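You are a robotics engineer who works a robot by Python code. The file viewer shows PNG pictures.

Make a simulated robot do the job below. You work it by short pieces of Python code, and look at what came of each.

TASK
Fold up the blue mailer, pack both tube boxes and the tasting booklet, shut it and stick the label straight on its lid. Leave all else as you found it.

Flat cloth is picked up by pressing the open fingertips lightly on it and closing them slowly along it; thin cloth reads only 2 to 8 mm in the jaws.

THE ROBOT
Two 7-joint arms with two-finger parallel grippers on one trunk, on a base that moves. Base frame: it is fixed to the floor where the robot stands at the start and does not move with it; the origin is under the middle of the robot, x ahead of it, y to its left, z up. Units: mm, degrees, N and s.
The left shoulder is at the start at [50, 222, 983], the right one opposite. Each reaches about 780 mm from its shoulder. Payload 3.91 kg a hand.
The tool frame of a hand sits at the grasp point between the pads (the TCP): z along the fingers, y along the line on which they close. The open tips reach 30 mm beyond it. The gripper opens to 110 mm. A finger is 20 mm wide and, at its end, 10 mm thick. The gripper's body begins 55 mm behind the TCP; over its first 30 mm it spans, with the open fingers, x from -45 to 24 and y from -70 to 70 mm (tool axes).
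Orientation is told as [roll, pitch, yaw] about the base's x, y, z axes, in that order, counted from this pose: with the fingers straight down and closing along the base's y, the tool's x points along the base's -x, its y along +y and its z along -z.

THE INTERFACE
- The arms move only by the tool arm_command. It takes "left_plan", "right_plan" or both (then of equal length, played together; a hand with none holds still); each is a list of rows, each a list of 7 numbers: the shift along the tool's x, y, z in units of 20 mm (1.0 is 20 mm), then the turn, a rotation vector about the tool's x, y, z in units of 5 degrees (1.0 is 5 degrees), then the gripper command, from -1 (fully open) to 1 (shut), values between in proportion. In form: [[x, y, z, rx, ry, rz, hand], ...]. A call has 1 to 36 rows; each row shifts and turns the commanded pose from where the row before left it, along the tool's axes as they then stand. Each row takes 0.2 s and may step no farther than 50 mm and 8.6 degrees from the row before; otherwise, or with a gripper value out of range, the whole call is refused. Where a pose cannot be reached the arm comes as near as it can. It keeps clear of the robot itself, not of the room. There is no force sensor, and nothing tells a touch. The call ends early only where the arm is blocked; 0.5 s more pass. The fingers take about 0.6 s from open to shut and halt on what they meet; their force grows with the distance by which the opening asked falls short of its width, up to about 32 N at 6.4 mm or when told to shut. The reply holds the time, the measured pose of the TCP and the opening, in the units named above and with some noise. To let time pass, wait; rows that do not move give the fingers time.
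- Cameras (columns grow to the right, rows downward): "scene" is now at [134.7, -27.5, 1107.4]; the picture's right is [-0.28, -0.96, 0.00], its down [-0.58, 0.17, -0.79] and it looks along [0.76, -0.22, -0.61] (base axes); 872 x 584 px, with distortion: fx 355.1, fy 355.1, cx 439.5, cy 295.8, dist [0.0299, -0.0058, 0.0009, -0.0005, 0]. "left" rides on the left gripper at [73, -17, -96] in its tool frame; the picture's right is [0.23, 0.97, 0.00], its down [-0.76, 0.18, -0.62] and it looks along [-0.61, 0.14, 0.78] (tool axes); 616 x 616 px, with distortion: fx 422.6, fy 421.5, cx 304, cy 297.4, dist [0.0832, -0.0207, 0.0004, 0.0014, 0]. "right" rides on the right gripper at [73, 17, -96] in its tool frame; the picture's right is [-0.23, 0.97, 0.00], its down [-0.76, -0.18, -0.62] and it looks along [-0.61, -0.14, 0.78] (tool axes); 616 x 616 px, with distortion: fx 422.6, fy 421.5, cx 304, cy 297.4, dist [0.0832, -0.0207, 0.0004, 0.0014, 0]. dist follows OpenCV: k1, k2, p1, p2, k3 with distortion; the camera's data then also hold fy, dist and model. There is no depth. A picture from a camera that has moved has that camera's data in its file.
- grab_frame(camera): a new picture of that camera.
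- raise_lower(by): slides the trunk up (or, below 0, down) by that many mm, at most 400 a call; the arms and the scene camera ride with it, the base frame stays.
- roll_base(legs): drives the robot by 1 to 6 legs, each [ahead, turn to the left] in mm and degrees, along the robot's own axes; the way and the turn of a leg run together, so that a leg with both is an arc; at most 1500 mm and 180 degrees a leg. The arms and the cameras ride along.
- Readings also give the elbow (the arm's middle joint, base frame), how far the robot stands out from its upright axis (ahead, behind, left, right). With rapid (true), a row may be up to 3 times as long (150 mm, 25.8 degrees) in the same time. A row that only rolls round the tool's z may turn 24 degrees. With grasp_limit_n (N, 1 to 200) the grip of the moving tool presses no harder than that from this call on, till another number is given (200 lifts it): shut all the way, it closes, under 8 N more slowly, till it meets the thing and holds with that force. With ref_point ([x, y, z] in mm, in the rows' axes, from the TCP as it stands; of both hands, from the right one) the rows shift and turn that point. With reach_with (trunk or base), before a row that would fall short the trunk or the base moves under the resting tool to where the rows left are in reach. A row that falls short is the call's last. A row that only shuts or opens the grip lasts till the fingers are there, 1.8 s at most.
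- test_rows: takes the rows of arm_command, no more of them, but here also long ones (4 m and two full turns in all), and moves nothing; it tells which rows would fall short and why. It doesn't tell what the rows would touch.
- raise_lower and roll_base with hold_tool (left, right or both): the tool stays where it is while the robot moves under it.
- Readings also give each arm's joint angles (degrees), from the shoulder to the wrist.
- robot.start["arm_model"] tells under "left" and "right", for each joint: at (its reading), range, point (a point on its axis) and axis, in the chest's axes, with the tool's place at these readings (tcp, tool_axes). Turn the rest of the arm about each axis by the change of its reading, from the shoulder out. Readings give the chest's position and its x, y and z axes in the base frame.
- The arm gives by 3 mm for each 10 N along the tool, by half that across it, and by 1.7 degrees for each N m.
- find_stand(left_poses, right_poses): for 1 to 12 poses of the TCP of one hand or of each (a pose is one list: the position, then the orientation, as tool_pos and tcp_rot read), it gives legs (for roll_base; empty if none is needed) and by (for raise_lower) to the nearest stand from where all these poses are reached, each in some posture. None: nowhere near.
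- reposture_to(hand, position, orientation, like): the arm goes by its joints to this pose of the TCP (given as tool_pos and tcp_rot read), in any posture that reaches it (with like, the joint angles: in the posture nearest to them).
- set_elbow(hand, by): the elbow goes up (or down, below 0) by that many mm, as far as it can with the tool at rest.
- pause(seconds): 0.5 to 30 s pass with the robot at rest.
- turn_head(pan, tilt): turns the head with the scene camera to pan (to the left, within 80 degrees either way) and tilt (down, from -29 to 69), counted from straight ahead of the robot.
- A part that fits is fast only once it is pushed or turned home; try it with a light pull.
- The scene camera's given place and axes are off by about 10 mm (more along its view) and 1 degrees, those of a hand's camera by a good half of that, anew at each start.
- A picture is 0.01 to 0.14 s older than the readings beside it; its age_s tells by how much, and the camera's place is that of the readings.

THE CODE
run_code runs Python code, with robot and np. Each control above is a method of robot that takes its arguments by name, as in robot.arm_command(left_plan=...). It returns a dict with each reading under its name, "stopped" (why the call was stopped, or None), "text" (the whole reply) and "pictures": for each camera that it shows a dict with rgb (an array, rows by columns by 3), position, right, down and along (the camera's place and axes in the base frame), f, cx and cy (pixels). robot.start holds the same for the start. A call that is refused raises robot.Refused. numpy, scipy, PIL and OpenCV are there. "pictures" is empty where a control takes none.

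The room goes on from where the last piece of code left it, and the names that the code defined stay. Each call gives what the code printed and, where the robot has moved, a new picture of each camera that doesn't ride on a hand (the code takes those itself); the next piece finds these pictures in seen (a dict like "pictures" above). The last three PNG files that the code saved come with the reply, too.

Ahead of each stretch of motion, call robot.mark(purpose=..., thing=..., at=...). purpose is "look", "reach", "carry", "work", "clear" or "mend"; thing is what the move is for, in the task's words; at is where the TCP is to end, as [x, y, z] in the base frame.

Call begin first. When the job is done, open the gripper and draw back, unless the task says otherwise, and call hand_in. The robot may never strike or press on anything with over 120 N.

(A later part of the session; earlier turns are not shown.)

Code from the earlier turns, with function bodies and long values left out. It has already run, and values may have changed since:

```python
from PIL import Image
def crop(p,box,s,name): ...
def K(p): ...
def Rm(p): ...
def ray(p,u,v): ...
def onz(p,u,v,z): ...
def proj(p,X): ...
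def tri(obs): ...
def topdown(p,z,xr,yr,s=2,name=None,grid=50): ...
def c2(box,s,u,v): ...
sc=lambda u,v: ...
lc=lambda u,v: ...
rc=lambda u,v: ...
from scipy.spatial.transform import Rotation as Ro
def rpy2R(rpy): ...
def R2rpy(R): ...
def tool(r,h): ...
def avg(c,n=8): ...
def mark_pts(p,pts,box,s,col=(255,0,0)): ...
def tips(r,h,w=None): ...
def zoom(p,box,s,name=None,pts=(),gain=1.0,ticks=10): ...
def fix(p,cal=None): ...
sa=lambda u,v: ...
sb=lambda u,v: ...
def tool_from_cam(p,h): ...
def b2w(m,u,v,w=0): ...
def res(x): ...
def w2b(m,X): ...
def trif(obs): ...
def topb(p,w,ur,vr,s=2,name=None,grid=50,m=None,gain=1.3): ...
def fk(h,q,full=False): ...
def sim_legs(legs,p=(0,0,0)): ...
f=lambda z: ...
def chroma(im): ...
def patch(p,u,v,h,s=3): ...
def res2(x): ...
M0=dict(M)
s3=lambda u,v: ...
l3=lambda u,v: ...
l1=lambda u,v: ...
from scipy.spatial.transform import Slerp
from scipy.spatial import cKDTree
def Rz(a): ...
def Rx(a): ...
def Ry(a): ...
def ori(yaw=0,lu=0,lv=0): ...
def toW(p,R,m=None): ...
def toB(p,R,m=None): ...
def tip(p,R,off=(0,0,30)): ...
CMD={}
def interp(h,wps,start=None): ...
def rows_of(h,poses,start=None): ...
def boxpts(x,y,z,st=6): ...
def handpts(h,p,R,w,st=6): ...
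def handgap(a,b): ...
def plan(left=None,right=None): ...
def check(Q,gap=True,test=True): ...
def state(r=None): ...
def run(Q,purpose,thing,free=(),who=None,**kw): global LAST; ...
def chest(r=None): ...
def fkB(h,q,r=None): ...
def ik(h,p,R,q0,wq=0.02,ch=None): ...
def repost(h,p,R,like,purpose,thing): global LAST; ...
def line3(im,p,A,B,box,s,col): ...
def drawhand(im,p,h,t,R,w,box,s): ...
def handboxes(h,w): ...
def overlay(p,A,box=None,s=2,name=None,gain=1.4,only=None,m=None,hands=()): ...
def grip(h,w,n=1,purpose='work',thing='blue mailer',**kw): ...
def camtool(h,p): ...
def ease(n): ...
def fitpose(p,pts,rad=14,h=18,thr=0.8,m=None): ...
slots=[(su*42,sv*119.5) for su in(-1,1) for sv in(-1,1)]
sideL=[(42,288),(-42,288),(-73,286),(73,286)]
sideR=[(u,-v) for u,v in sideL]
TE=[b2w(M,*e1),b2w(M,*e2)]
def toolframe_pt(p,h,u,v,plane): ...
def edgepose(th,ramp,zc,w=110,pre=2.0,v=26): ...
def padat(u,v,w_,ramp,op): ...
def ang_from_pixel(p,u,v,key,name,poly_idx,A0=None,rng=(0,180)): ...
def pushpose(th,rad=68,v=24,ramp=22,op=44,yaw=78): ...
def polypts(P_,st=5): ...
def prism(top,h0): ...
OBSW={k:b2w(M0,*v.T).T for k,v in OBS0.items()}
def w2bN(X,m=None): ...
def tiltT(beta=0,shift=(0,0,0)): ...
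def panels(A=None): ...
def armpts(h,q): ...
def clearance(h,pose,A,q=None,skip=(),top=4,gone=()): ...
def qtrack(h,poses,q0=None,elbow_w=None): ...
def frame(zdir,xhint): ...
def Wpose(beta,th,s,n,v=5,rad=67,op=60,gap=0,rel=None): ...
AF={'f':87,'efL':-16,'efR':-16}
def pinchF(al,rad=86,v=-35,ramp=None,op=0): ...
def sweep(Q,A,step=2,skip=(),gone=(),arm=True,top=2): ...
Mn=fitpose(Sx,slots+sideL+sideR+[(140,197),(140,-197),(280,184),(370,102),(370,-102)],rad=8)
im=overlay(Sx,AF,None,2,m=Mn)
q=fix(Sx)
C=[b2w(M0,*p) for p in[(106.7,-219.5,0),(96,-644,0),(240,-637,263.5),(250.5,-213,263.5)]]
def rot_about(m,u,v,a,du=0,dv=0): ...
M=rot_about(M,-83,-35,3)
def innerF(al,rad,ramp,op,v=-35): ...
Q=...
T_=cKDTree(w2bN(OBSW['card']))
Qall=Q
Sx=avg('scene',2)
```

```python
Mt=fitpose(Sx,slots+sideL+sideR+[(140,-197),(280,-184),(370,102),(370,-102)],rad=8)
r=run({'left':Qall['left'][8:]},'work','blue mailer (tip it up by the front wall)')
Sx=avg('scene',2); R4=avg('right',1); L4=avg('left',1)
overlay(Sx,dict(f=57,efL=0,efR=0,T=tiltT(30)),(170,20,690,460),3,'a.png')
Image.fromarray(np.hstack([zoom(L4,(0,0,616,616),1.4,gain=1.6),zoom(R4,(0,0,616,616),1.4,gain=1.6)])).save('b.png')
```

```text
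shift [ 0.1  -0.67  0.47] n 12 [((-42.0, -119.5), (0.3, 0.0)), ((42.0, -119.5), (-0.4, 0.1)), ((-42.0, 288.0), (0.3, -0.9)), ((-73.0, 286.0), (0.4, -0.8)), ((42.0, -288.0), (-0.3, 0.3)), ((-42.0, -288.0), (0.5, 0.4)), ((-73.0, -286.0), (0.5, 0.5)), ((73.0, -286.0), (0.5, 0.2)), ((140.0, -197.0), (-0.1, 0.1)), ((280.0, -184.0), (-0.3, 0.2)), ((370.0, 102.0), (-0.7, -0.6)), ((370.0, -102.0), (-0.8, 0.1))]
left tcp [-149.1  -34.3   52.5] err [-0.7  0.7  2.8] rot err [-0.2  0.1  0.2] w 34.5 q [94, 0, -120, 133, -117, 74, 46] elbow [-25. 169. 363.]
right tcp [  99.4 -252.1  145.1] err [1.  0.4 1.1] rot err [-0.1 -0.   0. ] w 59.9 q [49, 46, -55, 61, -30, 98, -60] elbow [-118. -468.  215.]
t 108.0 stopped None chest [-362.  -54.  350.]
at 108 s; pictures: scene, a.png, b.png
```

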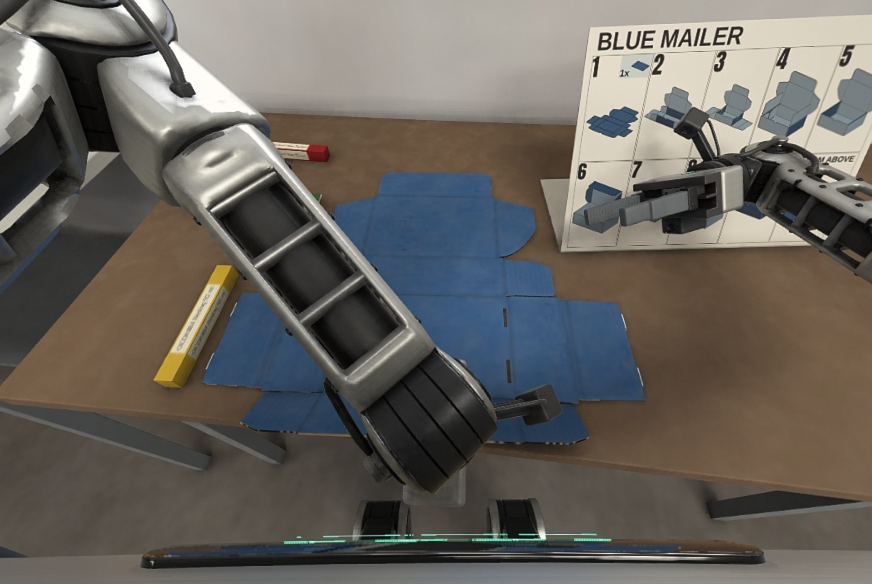

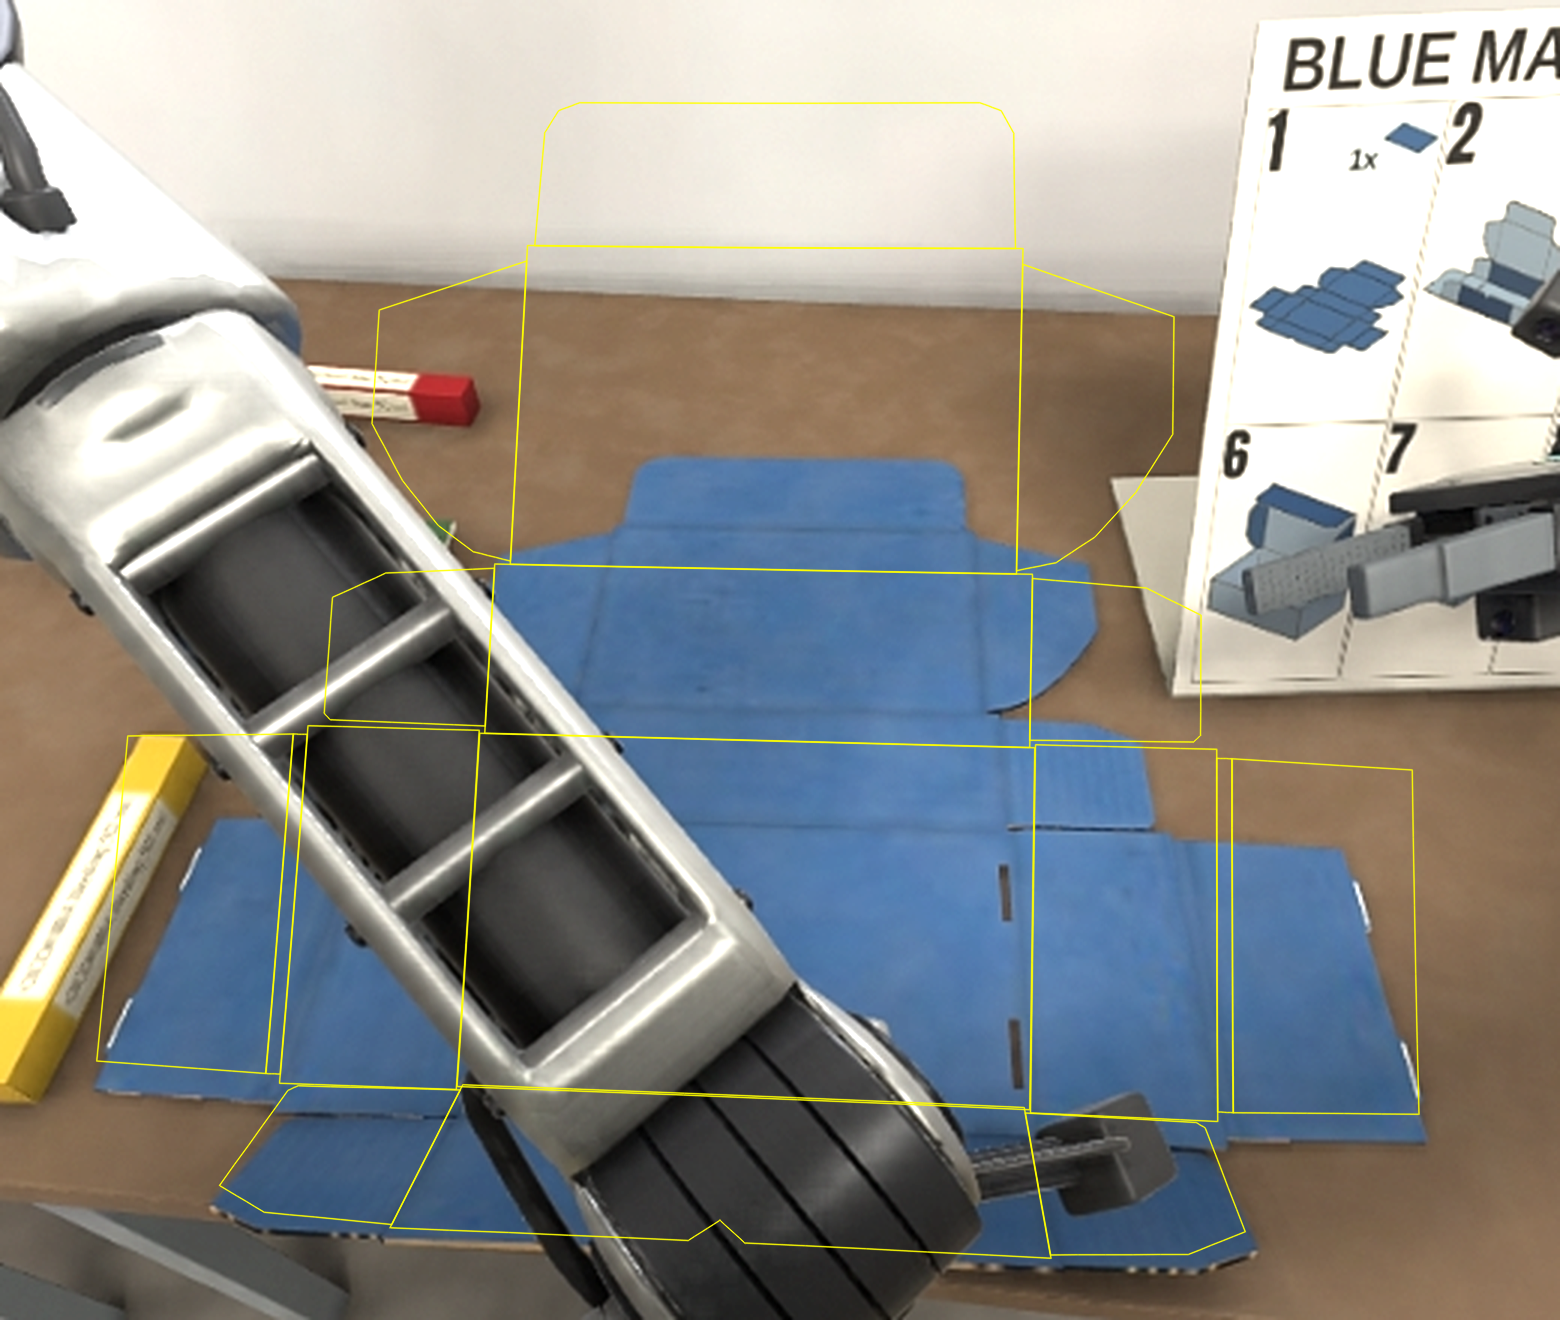

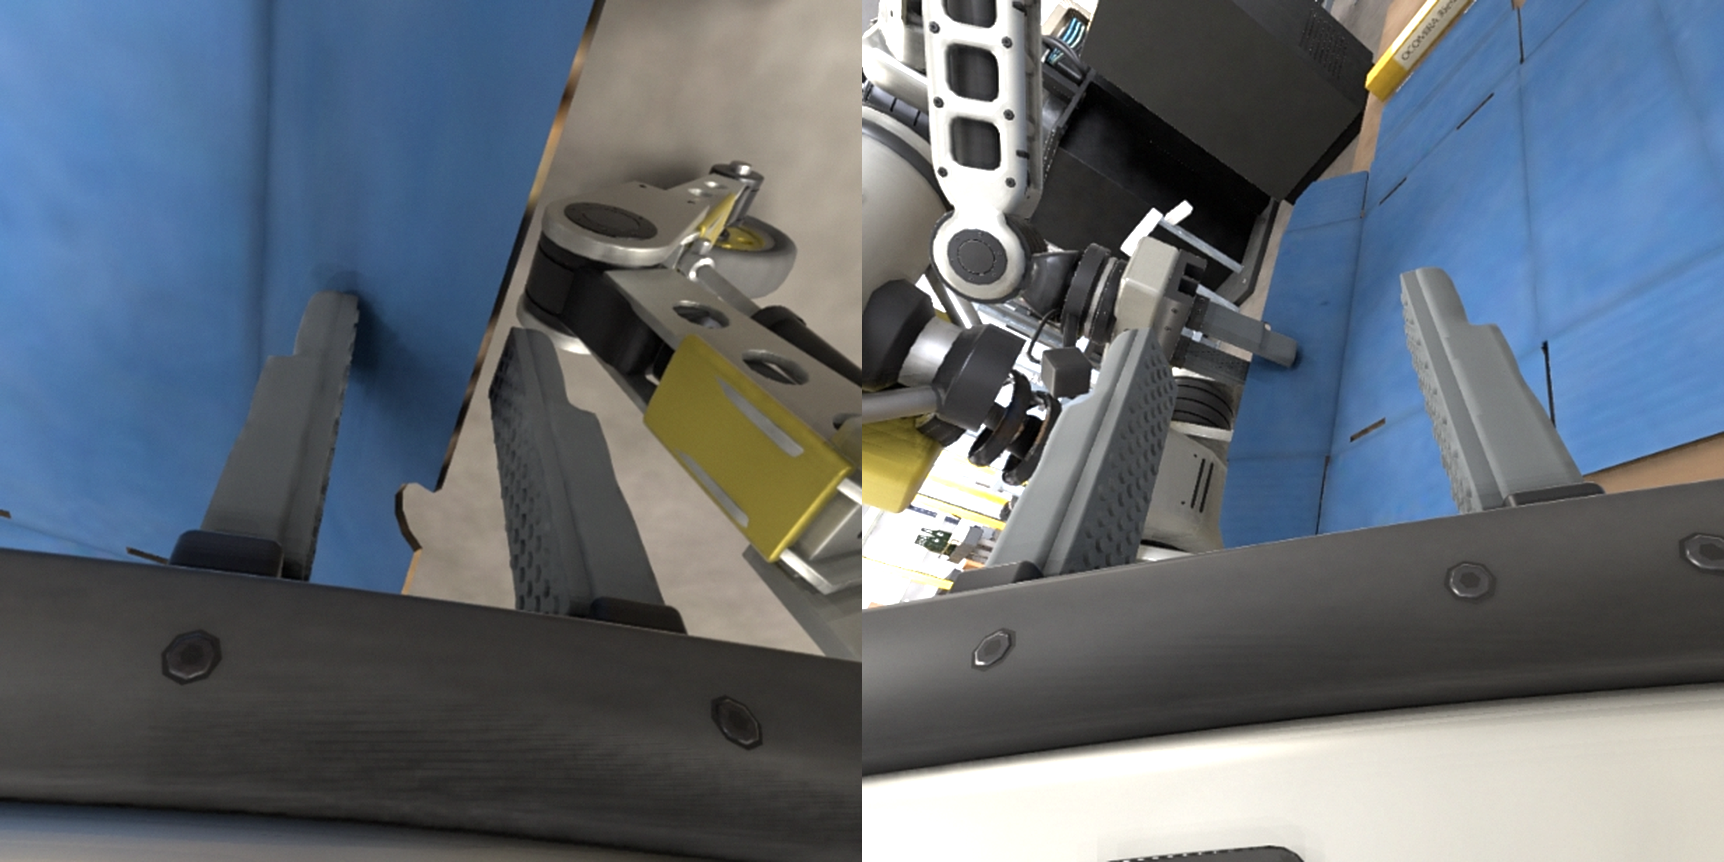

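```python
Mt=fitpose(Sx,slots+sideL+sideR+[(140,-197),(280,-184),(370,102),(370,-102)],rad=14)
M=Mt; print('wall',ang_from_pixel(L4,437/1.4,490/1.4,'f','f',(5,6),rng=(5,90)))
p=w2b(M,CMD['left'][0])
r=run(plan(left=[(4,p+[12,0,30],None,50)]),'clear','blue mailer front wall')
L4=avg('left',1); R4=avg('right',1)
Image.fromarray(np.hstack([overlay(L4,{'f':60},None,1.4,gain=1.6,only=['f','base']),overlay(R4,{'f':60},None,1.4,gain=1.3,only=['f','base','efL','efR'])])).save('b.png')
```

```text
shift [-13.03  -1.15   0.28] n 9 [((-42.0, -119.5), (0.2, -0.1)), ((42.0, -119.5), (0.1, -0.2)), ((42.0, -288.0), (0.6, 0.1)), ((-42.0, -288.0), (0.1, 0.2)), ((-73.0, -286.0), (-0.3, 0.3)), ((73.0, -286.0), (0.3, -0.0)), ((140.0, -197.0), (-0.1, 0.1)), ((280.0, -184.0), (-0.3, -0.3)), ((370.0, -102.0), (-0.8, -0.0))]
wall (np.float64(1.0), np.float64(34.5))
left tcp [-123.6  -33.    81.3] err [-0.1  0.2  1.6] rot err [-0.1  0.2  0.2] w 50.4 q [100, 2, -115, 134, -110, 73, 42] elbow [-15. 183. 390.]
right tcp [ 111.3 -251.4  145.2] err [1.  0.5 1.2] rot err [-0.1 -0.   0. ] w 59.9 q [49, 46, -55, 61, -30, 98, -60] elbow [-107. -467.  216.]
t 109.1 stopped None chest [-349.  -51.  350.]
at 109 s; pictures: scene, b.png
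```

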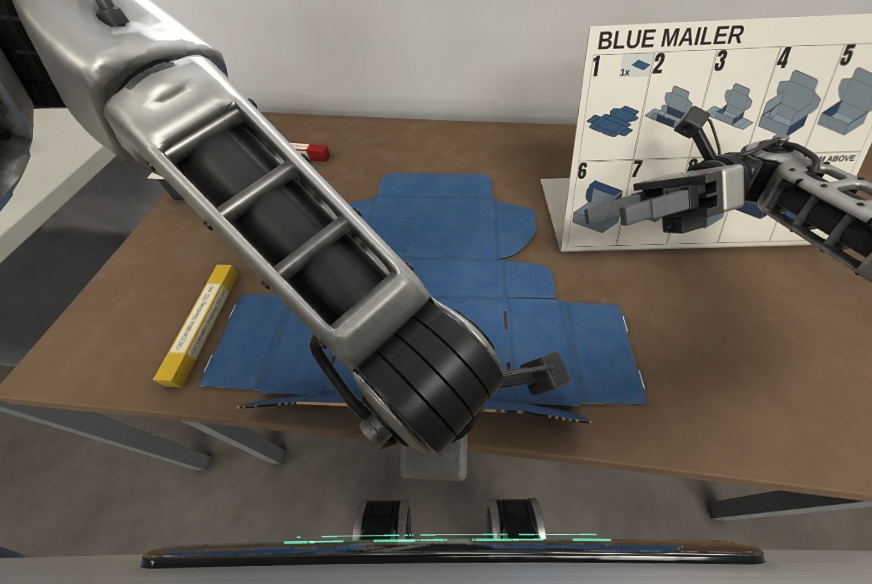

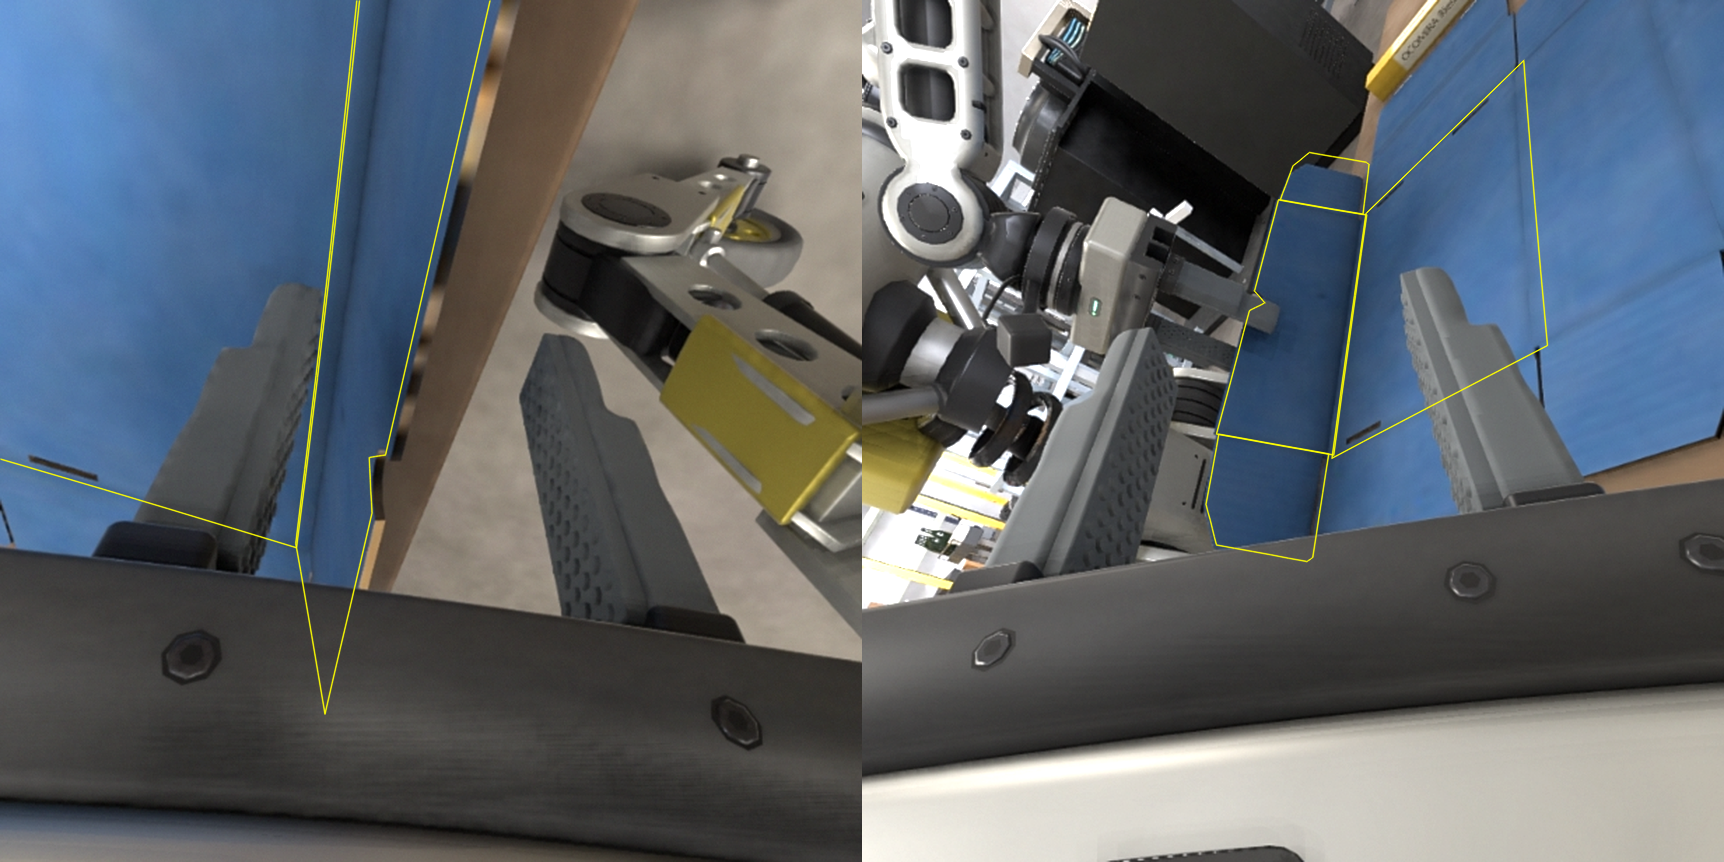

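```python
Sx=avg('scene',2); M=fitpose(Sx,slots+sideL+sideR+[(140,-197),(280,-184),(370,102),(370,-102)],rad=10)
print('wall',ang_from_pixel(L4,388/1.4,457/1.4,'f','f',(5,6),rng=(5,90)),M['yaw'],w2b(M,TE[0]),w2b(M,TE[1])); state()
RH=ori(-90,lv=-22); a=tip((48,-98,0),RH,(-10,0,30))
pr,Rr_=toB(*CMD['right'][:2]); Rm_=Slerp([0,1],Ro.from_matrix([Rr_,RH]))(0.7).as_matrix()
kw=dict(v=-20,ramp=24,yaw=74)
Q1=plan(right=[(6,[62,-140,95],Rm_,48),(3,a+[0,-2,10],RH,44),(2,a+[0,0,-10],RH,44)],left=[(6,None,None,None),(5,*pushpose(60,rad=66,v=-20,ramp=17,op=54,yaw=83))])
check(Q1); sweep(Q1,{'f':62,'efL':-12,'efR':-12},skip=[('tip','table'),('tip','base')])
for th in(116,136,152): print(th,handgap([*toW(*pushpose(th,**kw)[:2]),44],Q1['right'][-1]),clearance('right',Q1['right'][-1],{'f':th},skip=[('tip','table'),('tip','base'),('fin','base'),('fin','table'),('tip','b'),('tip','sR')],top=2))
```

```text
shift [-4.35 -0.42 -0.07] n 13 [((42.0, -119.5), (-0.2, 0.2)), ((42.0, 288.0), (0.3, -0.9)), ((-42.0, 288.0), (0.0, -1.0)), ((-73.0, 286.0), (0.3, -0.8)), ((73.0, 286.0), (0.2, -1.0)), ((42.0, -288.0), (0.2, 0.6)), ((-42.0, -288.0), (0.4, 0.7)), ((-73.0, -286.0), (0.0, 0.6)), ((73.0, -286.0), (0.0, 0.6)), ((140.0, -197.0), (0.1, 0.5)), ((280.0, -184.0), (-0.1, 0.2)), ((370.0, 102.0), (-0.9, -0.4)), ((370.0, -102.0), (-0.7, 0.2))]
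wall (np.float64(1.5), np.float64(63.0)) -11.15235394143936 [-131.50667498  -28.20098463   -2.        ] [-128.03540165   46.44714501   -2.        ]
left tcp [-119.2  -32.7   81.3] err [-0.1  0.2  1.6] rot err [-0.1  0.2  0.2] w 50.4 q [100, 2, -115, 134, -110, 73, 42] elbow [-11. 183. 390.]
right tcp [ 115.9 -250.9  145.2] err [1.  0.5 1.2] rot err [-0.1 -0.   0. ] w 59.9 q [49, 46, -55, 61, -30, 98, -60] elbow [-102. -467.  216.]
t 109.1 stopped None chest [-344.  -51.  350.]
left 11 max step 7.5 mm 1.7 deg
right 11 max step 29.3 mm 8.3 deg
hand gap ((70, 'tip-1', 'rail'), 10) end ((70, 'tip-1', 'rail'), 10)
every row is in reach
left [(2, 'tip+1', 'f', 10), (14, 'fin+1', 'f', 10), (17, 'tip-1', 'f', 0), (25, 'fin-1', 'f', 0)] q_end [ 103.    2. -116.  133. -112.   74.   36.]
right [(2, 'tip+1', 'b', 10), (15, 'fin+1', 'b', 10), (15, 'fin+1', 'base', 10), (15, 'fin-1', 'base', 10), (25, 'tip+1', 'ebR', 8), (27, 'tip+1', 'sR', 8), (27, 'tip-1', 'sR', 8), (54, 'wrist', 'card', 0)] q_end [  57.   40.  -79.  108. -109.   67.  -22.]
116 (44, 'tip-1', 'rail') [(15, 'fin+1', 'b'), (19, 'tip+1', 'ebR')]
136 (39, 'rail', 'flange') [(15, 'fin+1', 'b'), (19, 'tip+1', 'ebR')]
152 (32, 'rail', 'flange') [(15, 'fin+1', 'b'), (19, 'tip+1', 'ebR')]
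at 109 s; pictures: scene
```

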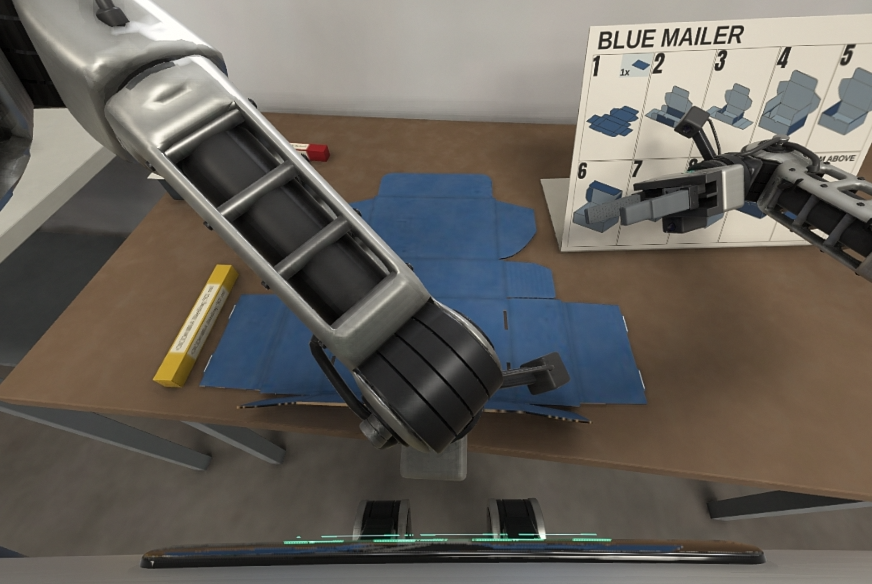

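```python
r=run(Q1,'mend','blue mailer (hold its base to refold the front wall)',who='right',grasp_limit_n=200)
Q=plan(left=[(2,*pushpose(88,**kw)),(2,*pushpose(114,**kw)),(2,*pushpose(136,**kw)),(2,*pushpose(152,**kw))])
r=run(Q,'mend','blue mailer front wall')
La=avg('left',1); print('pushed',camtool('left',La)-w2b(M,CMD['left'][0]))
r=robot.pause(seconds=8); LAST=r; state(); Sa=avg('scene',1); La2=avg('left',1)
Q=plan(left=[(2,*pushpose(130,**kw)),(2,*pushpose(102,**kw)),(3,np.array([-84,-35,96]),ori(88,lu=-8),44)])
r=run(Q,'mend','blue mailer front wall')
Lb=avg('left',1); Sx=avg('scene',2)
Image.fromarray(np.hstack([overlay(La2,{'f':148},None,1.5,gain=1.8),overlay(Lb,{'f':88},None,1.5,gain=1.8)])).save('a.png')
Image.fromarray(np.vstack([overlay(Sa,{'f':148},(190,300,660,440),4,only=['f','efL','efR']),overlay(Sx,{'f':88,'efL':-16,'efR':-16},(190,300,660,440),4,only=['f','efL','efR','iL','iR'])])).save('b.png')
```

```text
left tcp [-97.6 -32.9  91.4] err [-0.7  0.3 -0.5] rot err [-0.1 -0.1 -0.1] w 54.4 q [103, 2, -116, 133, -112, 74, 35] elbow [-12. 183. 405.]
right tcp [  45.5 -102.    32.5] err [-2.5 -2.  11. ] rot err [ 0.1 -0.1 -0.1] w 45.7 q [59, 40, -80, 109, -108, 67, -21] elbow [ -68. -437.  226.]
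t 112.4 stopped None chest [-346.  -52.  349.]
left tcp [-17.1 -36.   70.1] err [-2.5 -0.3  3.3] rot err [ 0.5  0.4 -0. ] w 43.6 q [103, 3, -123, 122, -119, 68, 19] elbow [-12. 189. 411.]
right tcp [  45.4 -101.    32.5] err [-2.6 -1.  11. ] rot err [ 0.2 -0.2 -0.2] w 45.4 q [59, 40, -80, 109, -108, 66, -22] elbow [ -68. -435.  229.]
t 114.5 stopped None chest [-347.  -51.  353.]
pushed [-3.05278791  0.26585724  4.02272042]
left tcp [-17.  -35.9  70.5] err [-2.4 -0.2  3.7] rot err [ 0.4  0.4 -0. ] w 43.5 q [103, 3, -123, 122, -119, 68, 19] elbow [-14. 187. 407.]
right tcp [  45.6 -100.8   32.5] err [-2.4 -0.9 11. ] rot err [ 0.2 -0.2 -0.2] w 45.4 q [59, 40, -80, 109, -108, 66, -22] elbow [ -68. -435.  229.]
t 123.2 stopped None chest [-346.  -51.  353.]
left tcp [-84.8 -34.1  96.4] err [-0.8  0.9  0.4] rot err [0.1 0.1 0.3] w 43.3 q [102, 8, -114, 128, -101, 69, 27] elbow [-16. 211. 404.]
right tcp [  45.7 -100.8   32.5] err [-2.3 -0.9 11. ] rot err [ 0.2 -0.1 -0.2] w 45.4 q [59, 40, -80, 109, -108, 66, -21] elbow [ -68. -438.  227.]
t 125.2 stopped None chest [-345.  -51.  351.]
at 125 s; pictures: scene, a.png, b.png
```

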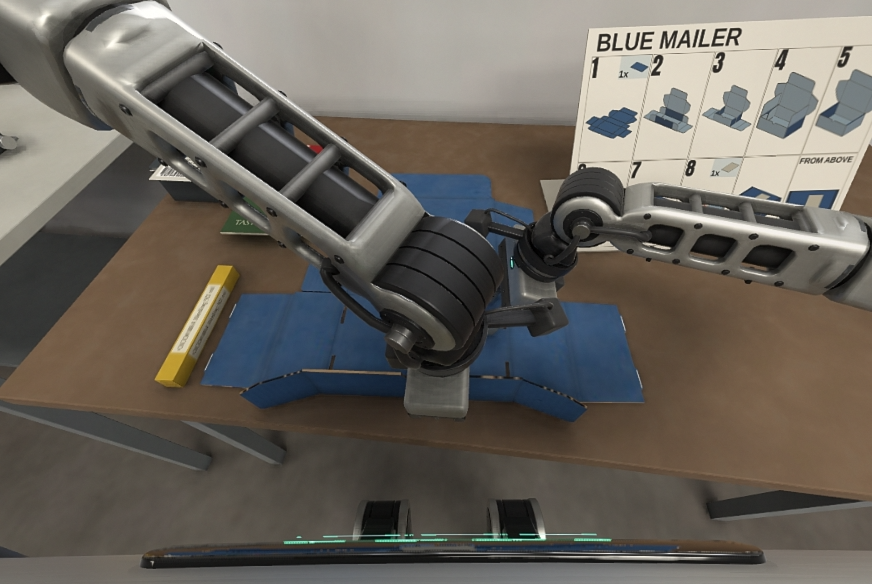

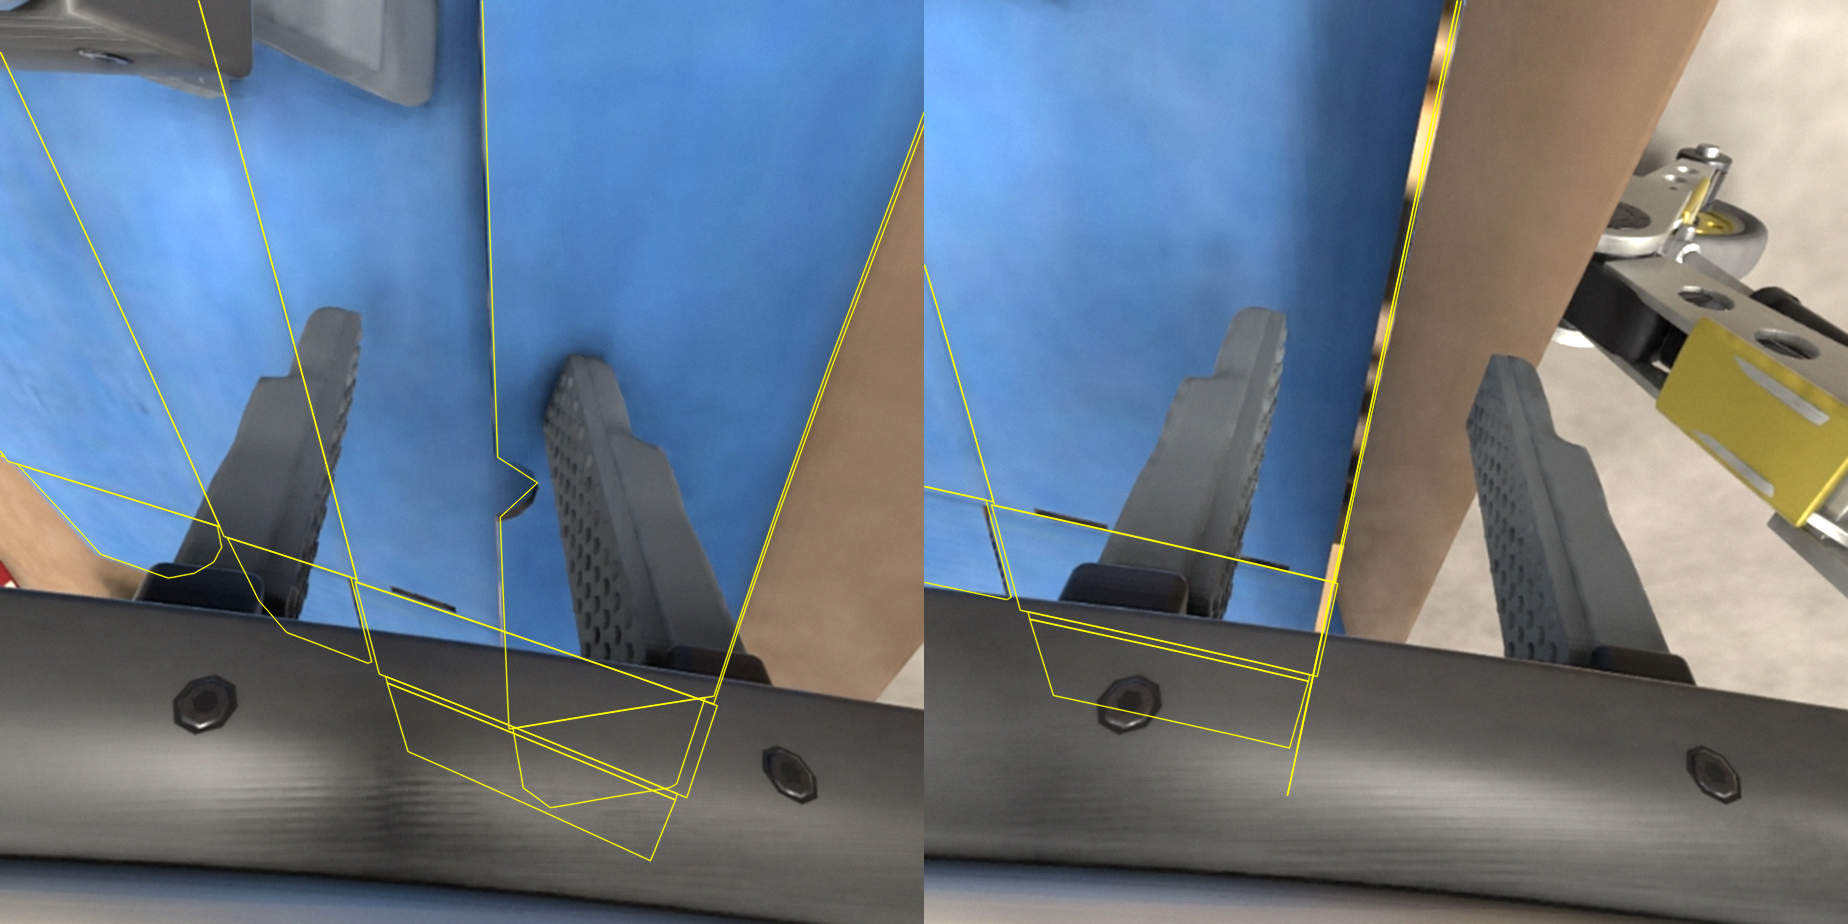

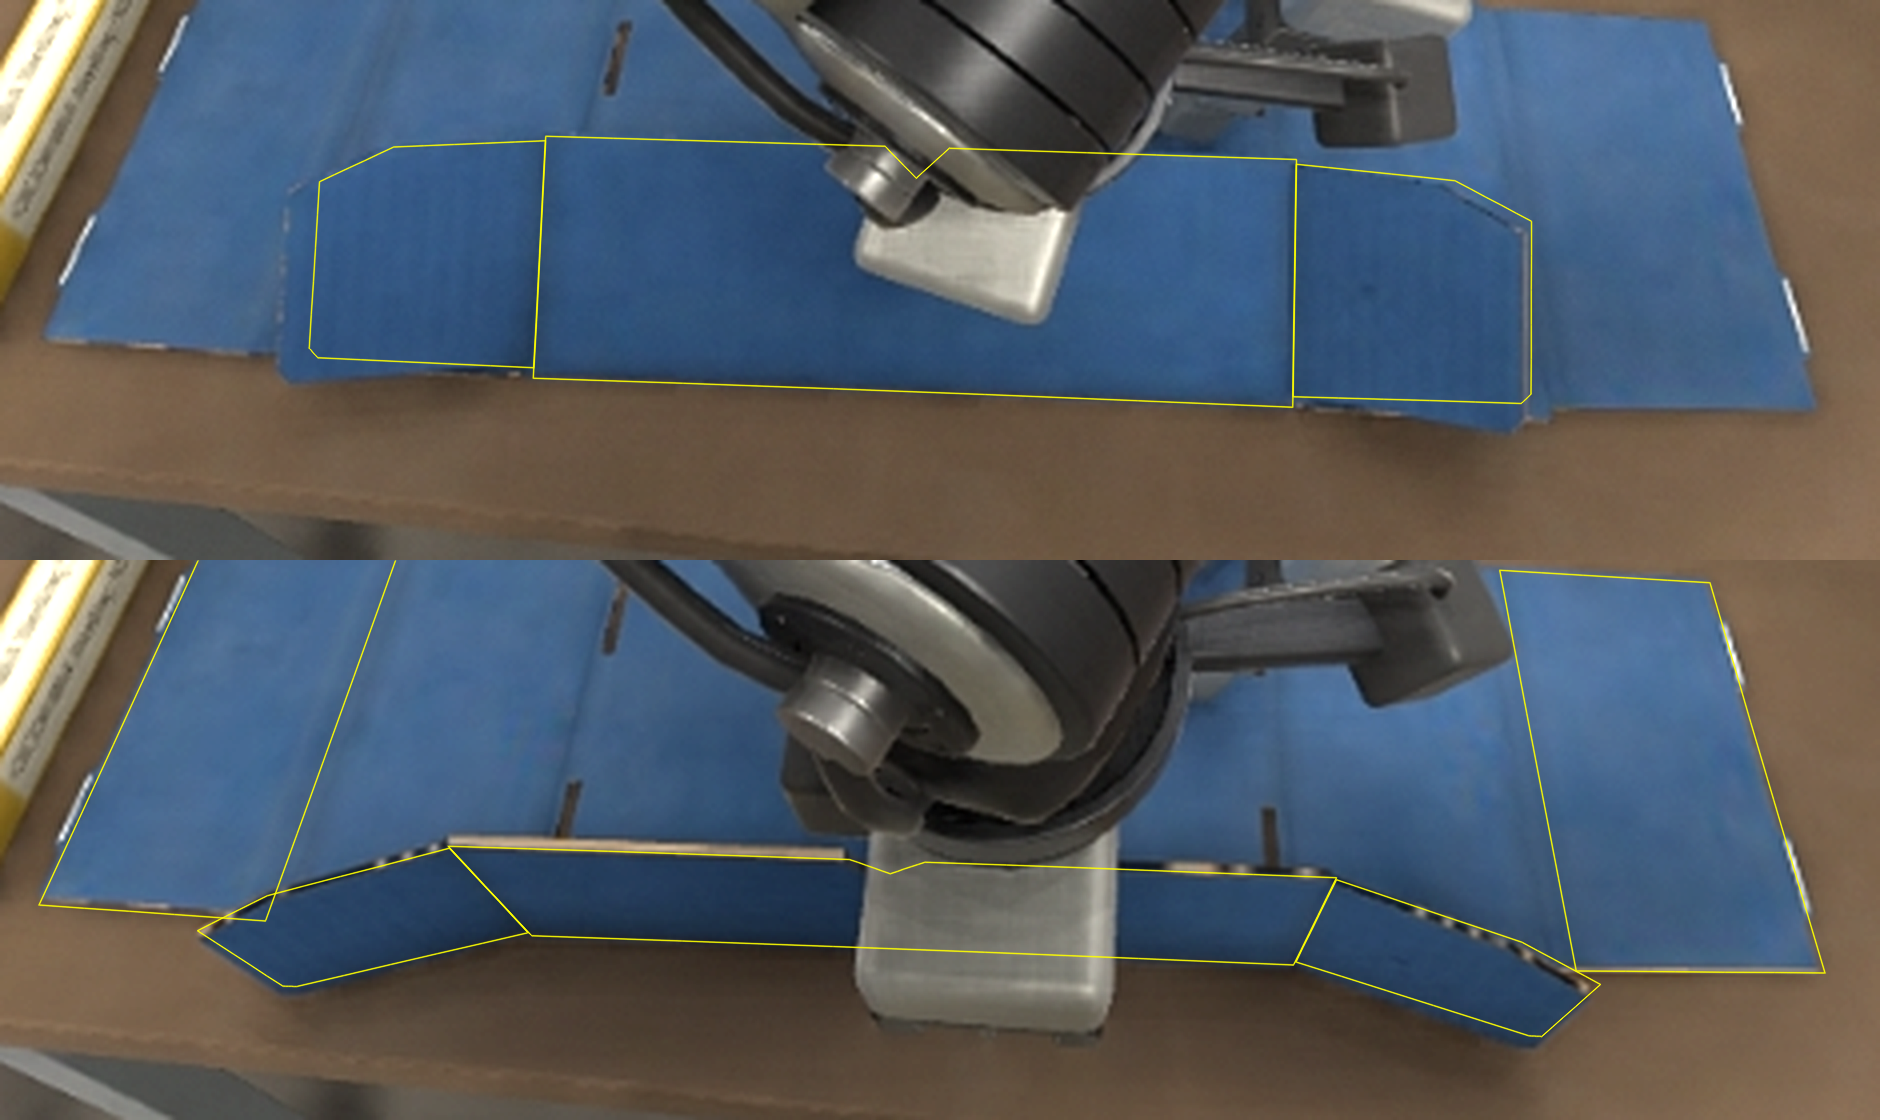

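```python
M=fitpose(Sx,slots+sideL+sideR+[(370,102),(370,-102)],rad=8)
def angv(p,u,v,key,name,vi,A0,rng):
    q=fix(p); out=[]
    for a in np.arange(rng[0],rng[1],0.5):
        A=dict(A0); A[key]=a; out.append((round(float(np.linalg.norm(proj(q,b2w(M,*panels(A)[name][vi]))[0]-[u,v])),1),float(a)))
    return min(out)
cb=lambda u,v:c2((190,300),4,u,v)
print('wall',ang_from_pixel(Lb,(1332-924)/1.5,545/1.5,'f','f',(3,2),rng=(60,120)),angv(Sx,*cb(447,838-560),'f','f',2,{},(60,120)))
print('ears at 148',angv(Sa,*cb(290,192),'efL','efL',3,{'f':148},(-40,20)),angv(Sa,*cb(1519,231),'efR','efR',3,{'f':148},(-40,20)))
print('ears now',angv(Sx,*cb(200,930-560),'efL','efL',3,{'f':89},(-40,20)),angv(Sx,*cb(1589,988-560),'efR','efR',3,{'f':89},(-40,20)))
AF={'f':89,'efL':-18,'efR':-18}
def rollT(a,vp,lift=0):
    "roll the blank about the line v=vp so that the other side rises"
    X=np.eye(4); X[:3,:3]=Rx(-a*np.sign(vp)); pt=np.array([0,vp,-1.8]); X[:3,3]=pt-X[:3,:3]@pt+[0,0,lift]; return X
def applyT(X,p,R,op): return X[:3,:3]@p+X[:3,3],X[:3,:3]@R,op
RE=ori(0,lv=-30)
def earpry(vt,h,op=100,ramp=30,u=116):
    R=ori(0,lv=-ramp); return tip((u,vt,h),R,(0,-op/2,30)),R,op
pE=earpry(-222,75)
pr=w2b(M,CMD['right'][0]); Rm_=Slerp([0,1],Ro.from_matrix([RH,RE]))(0.12).as_matrix()
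Q1=plan(right=[(2,pr+[3,-8,42],Rm_,50),(10,*pE)],left=[(4,*pinchF(89,rad=76,v=-38,op=16)),(8,None,None,None)])
check(Q1); sweep(Q1,AF,skip=[('tip','table'),('tip','base')])
print(clearance('right',Q1['right'][-1],dict(AF,T=rollT(11,125)),top=5))
```

```text
shift [ 1.81  1.25 -0.04] n 9 [((42, 288), (-0.2, -0.7)), ((-42, 288), (0.1, -0.7)), ((-73, 286), (0.1, -0.7)), ((73, 286), (0.3, -1.0)), ((42, -288), (-0.0, 0.6)), ((-42, -288), (0.1, 0.6)), ((-73, -286), (0.4, 0.7)), ((73, -286), (-0.2, 0.6)), ((370, -102), (-0.7, 0.3))]
wall (np.float64(0.6), np.float64(88.0)) (0.4, 88.5)
ears at 148 (0.7, -40.0) (0.5, -40.0)
ears now (1.3, -18.5) (0.7, -19.5)
left 12 max step 7.5 mm 1.8 deg
right 12 max step 24.4 mm 7.9 deg
hand gap ((44, 'cam', 'body'), 2) end ((98, 'cam', 'cam'), 11)
every row is in reach
left [(7, 'fin-1', 'f', 4), (7, 'tip-1', 'f', 4), (9, 'fin+1', 'f', 4), (9, 'tip+1', 'f', 4)] q_end [  98.    9. -115.  122.  -97.   66.   20.]
right [(10, 'tip+1', 'b', 0), (22, 'tip-1', 'sR', 0), (26, 'tip+1', 'ebR', 0), (27, 'tip+1', 'sR', 0), (65, 'tip-1', 'ebR', 4), (65, 'tip-1', 'mR', 6), (67, 'tip-1', 'b', 4), (68, 'tip-1', 'iR', 6)] q_end [  66.   53.  -70.  100.  -83.   71. -135.]
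[(31, 'tip-1', 'iR'), (34, 'tip-1', 'ebR'), (37, 'fin-1', 'iR'), (37, 'tip-1', 'mR'), (38, 'tip-1', 'sR')]
at 125 s; pictures: scene
```

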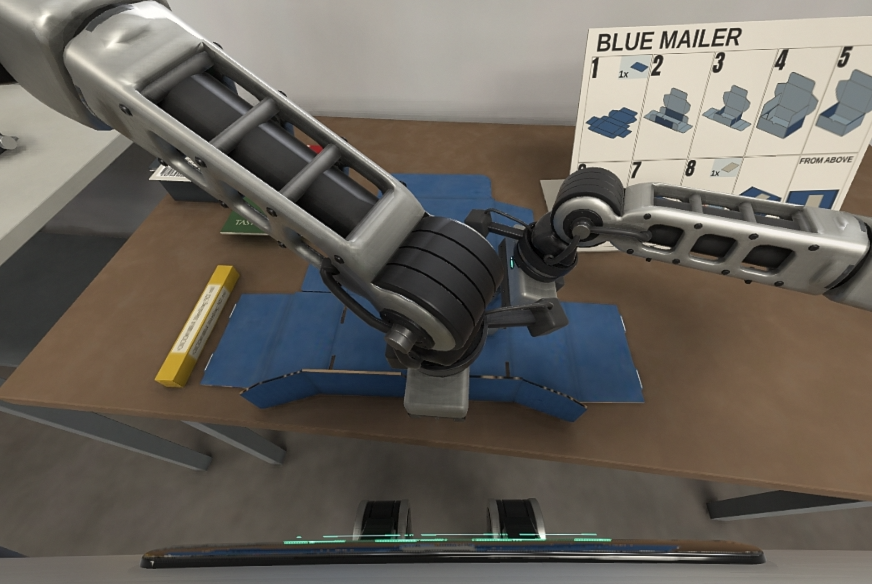

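```python
r=run(Q1,'reach','blue mailer right back ear',who='right',free=['left','right'])
r=grip('left',0,1,'reach','blue mailer front wall',grasp_limit_n=200)
PF=(*toB(*CMD['left'][:2]),0)
Q=plan(left=[(2,*applyT(rollT(5.5,125),*PF)),(2,*applyT(rollT(11,125),*PF))]); check(Q)
r=run(Q,'work','blue mailer (tilt its right side up)')
Sx=avg('scene',2); R4=avg('right',1)
A=dict(AF,T=rollT(11,125),sL=11,dL=11,ebL=11)
overlay(Sx,A,(170,120,720,460),3,'a.png'); overlay(R4,A,None,1.5,'b.png');
```

```text
left tcp [-79.3 -37.3  74.8] err [ 0.7  0.7 -0.3] rot err [-0.2 -0.1 -0. ] w 15.5 q [98, 9, -115, 122, -98, 66, 20] elbow [-13. 218. 381.]
right tcp [ 115.4 -194.8  125.2] err [-0.6 -1.1 -0.8] rot err [ 0.  -0.3  0.2] w 99.7 q [66, 54, -71, 101, -83, 70, -136] elbow [ -93. -491.  282.]
t 128.5 stopped None chest [-347.  -53.  353.]
left tcp [-79.4 -37.3  74.8] err [ 0.4  0.4 -0.2] rot err [-0.2 -0.1 -0. ] w 2.8 q [98, 9, -115, 122, -98, 66, 20] elbow [-13. 218. 381.]
right tcp [ 115.4 -194.7  125.3] err [-0.4 -0.6 -0.4] rot err [ 0.  -0.3  0.2] w 99.7 q [66, 53, -71, 101, -83, 70, -136] elbow [ -93. -491.  282.]
t 129.1 stopped None chest [-347.  -53.  353.]
left 4 max step 10.8 mm 2.8 deg
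hand gap ((104, 'cam', 'cam'), 0) end ((125, 'cam', 'cam'), 3)
every row is in reach
left tcp [-81.6 -19.9 104.8] err [-1.8  0.2  0.2] rot err [ 0.9 -0.2 -0.2] w 2.7 q [100, 22, -112, 131, -100, 61, 17] elbow [-31. 280. 396.]
right tcp [ 115.3 -195.   125.1] err [-0.5 -0.9 -0.6] rot err [ 0.1 -0.3  0.2] w 99.7 q [66, 54, -71, 101, -83, 70, -136] elbow [ -93. -491.  282.]
t 130.4 stopped None chest [-347.  -53.  353.]
at 130 s; pictures: scene, a.png, b.png
```

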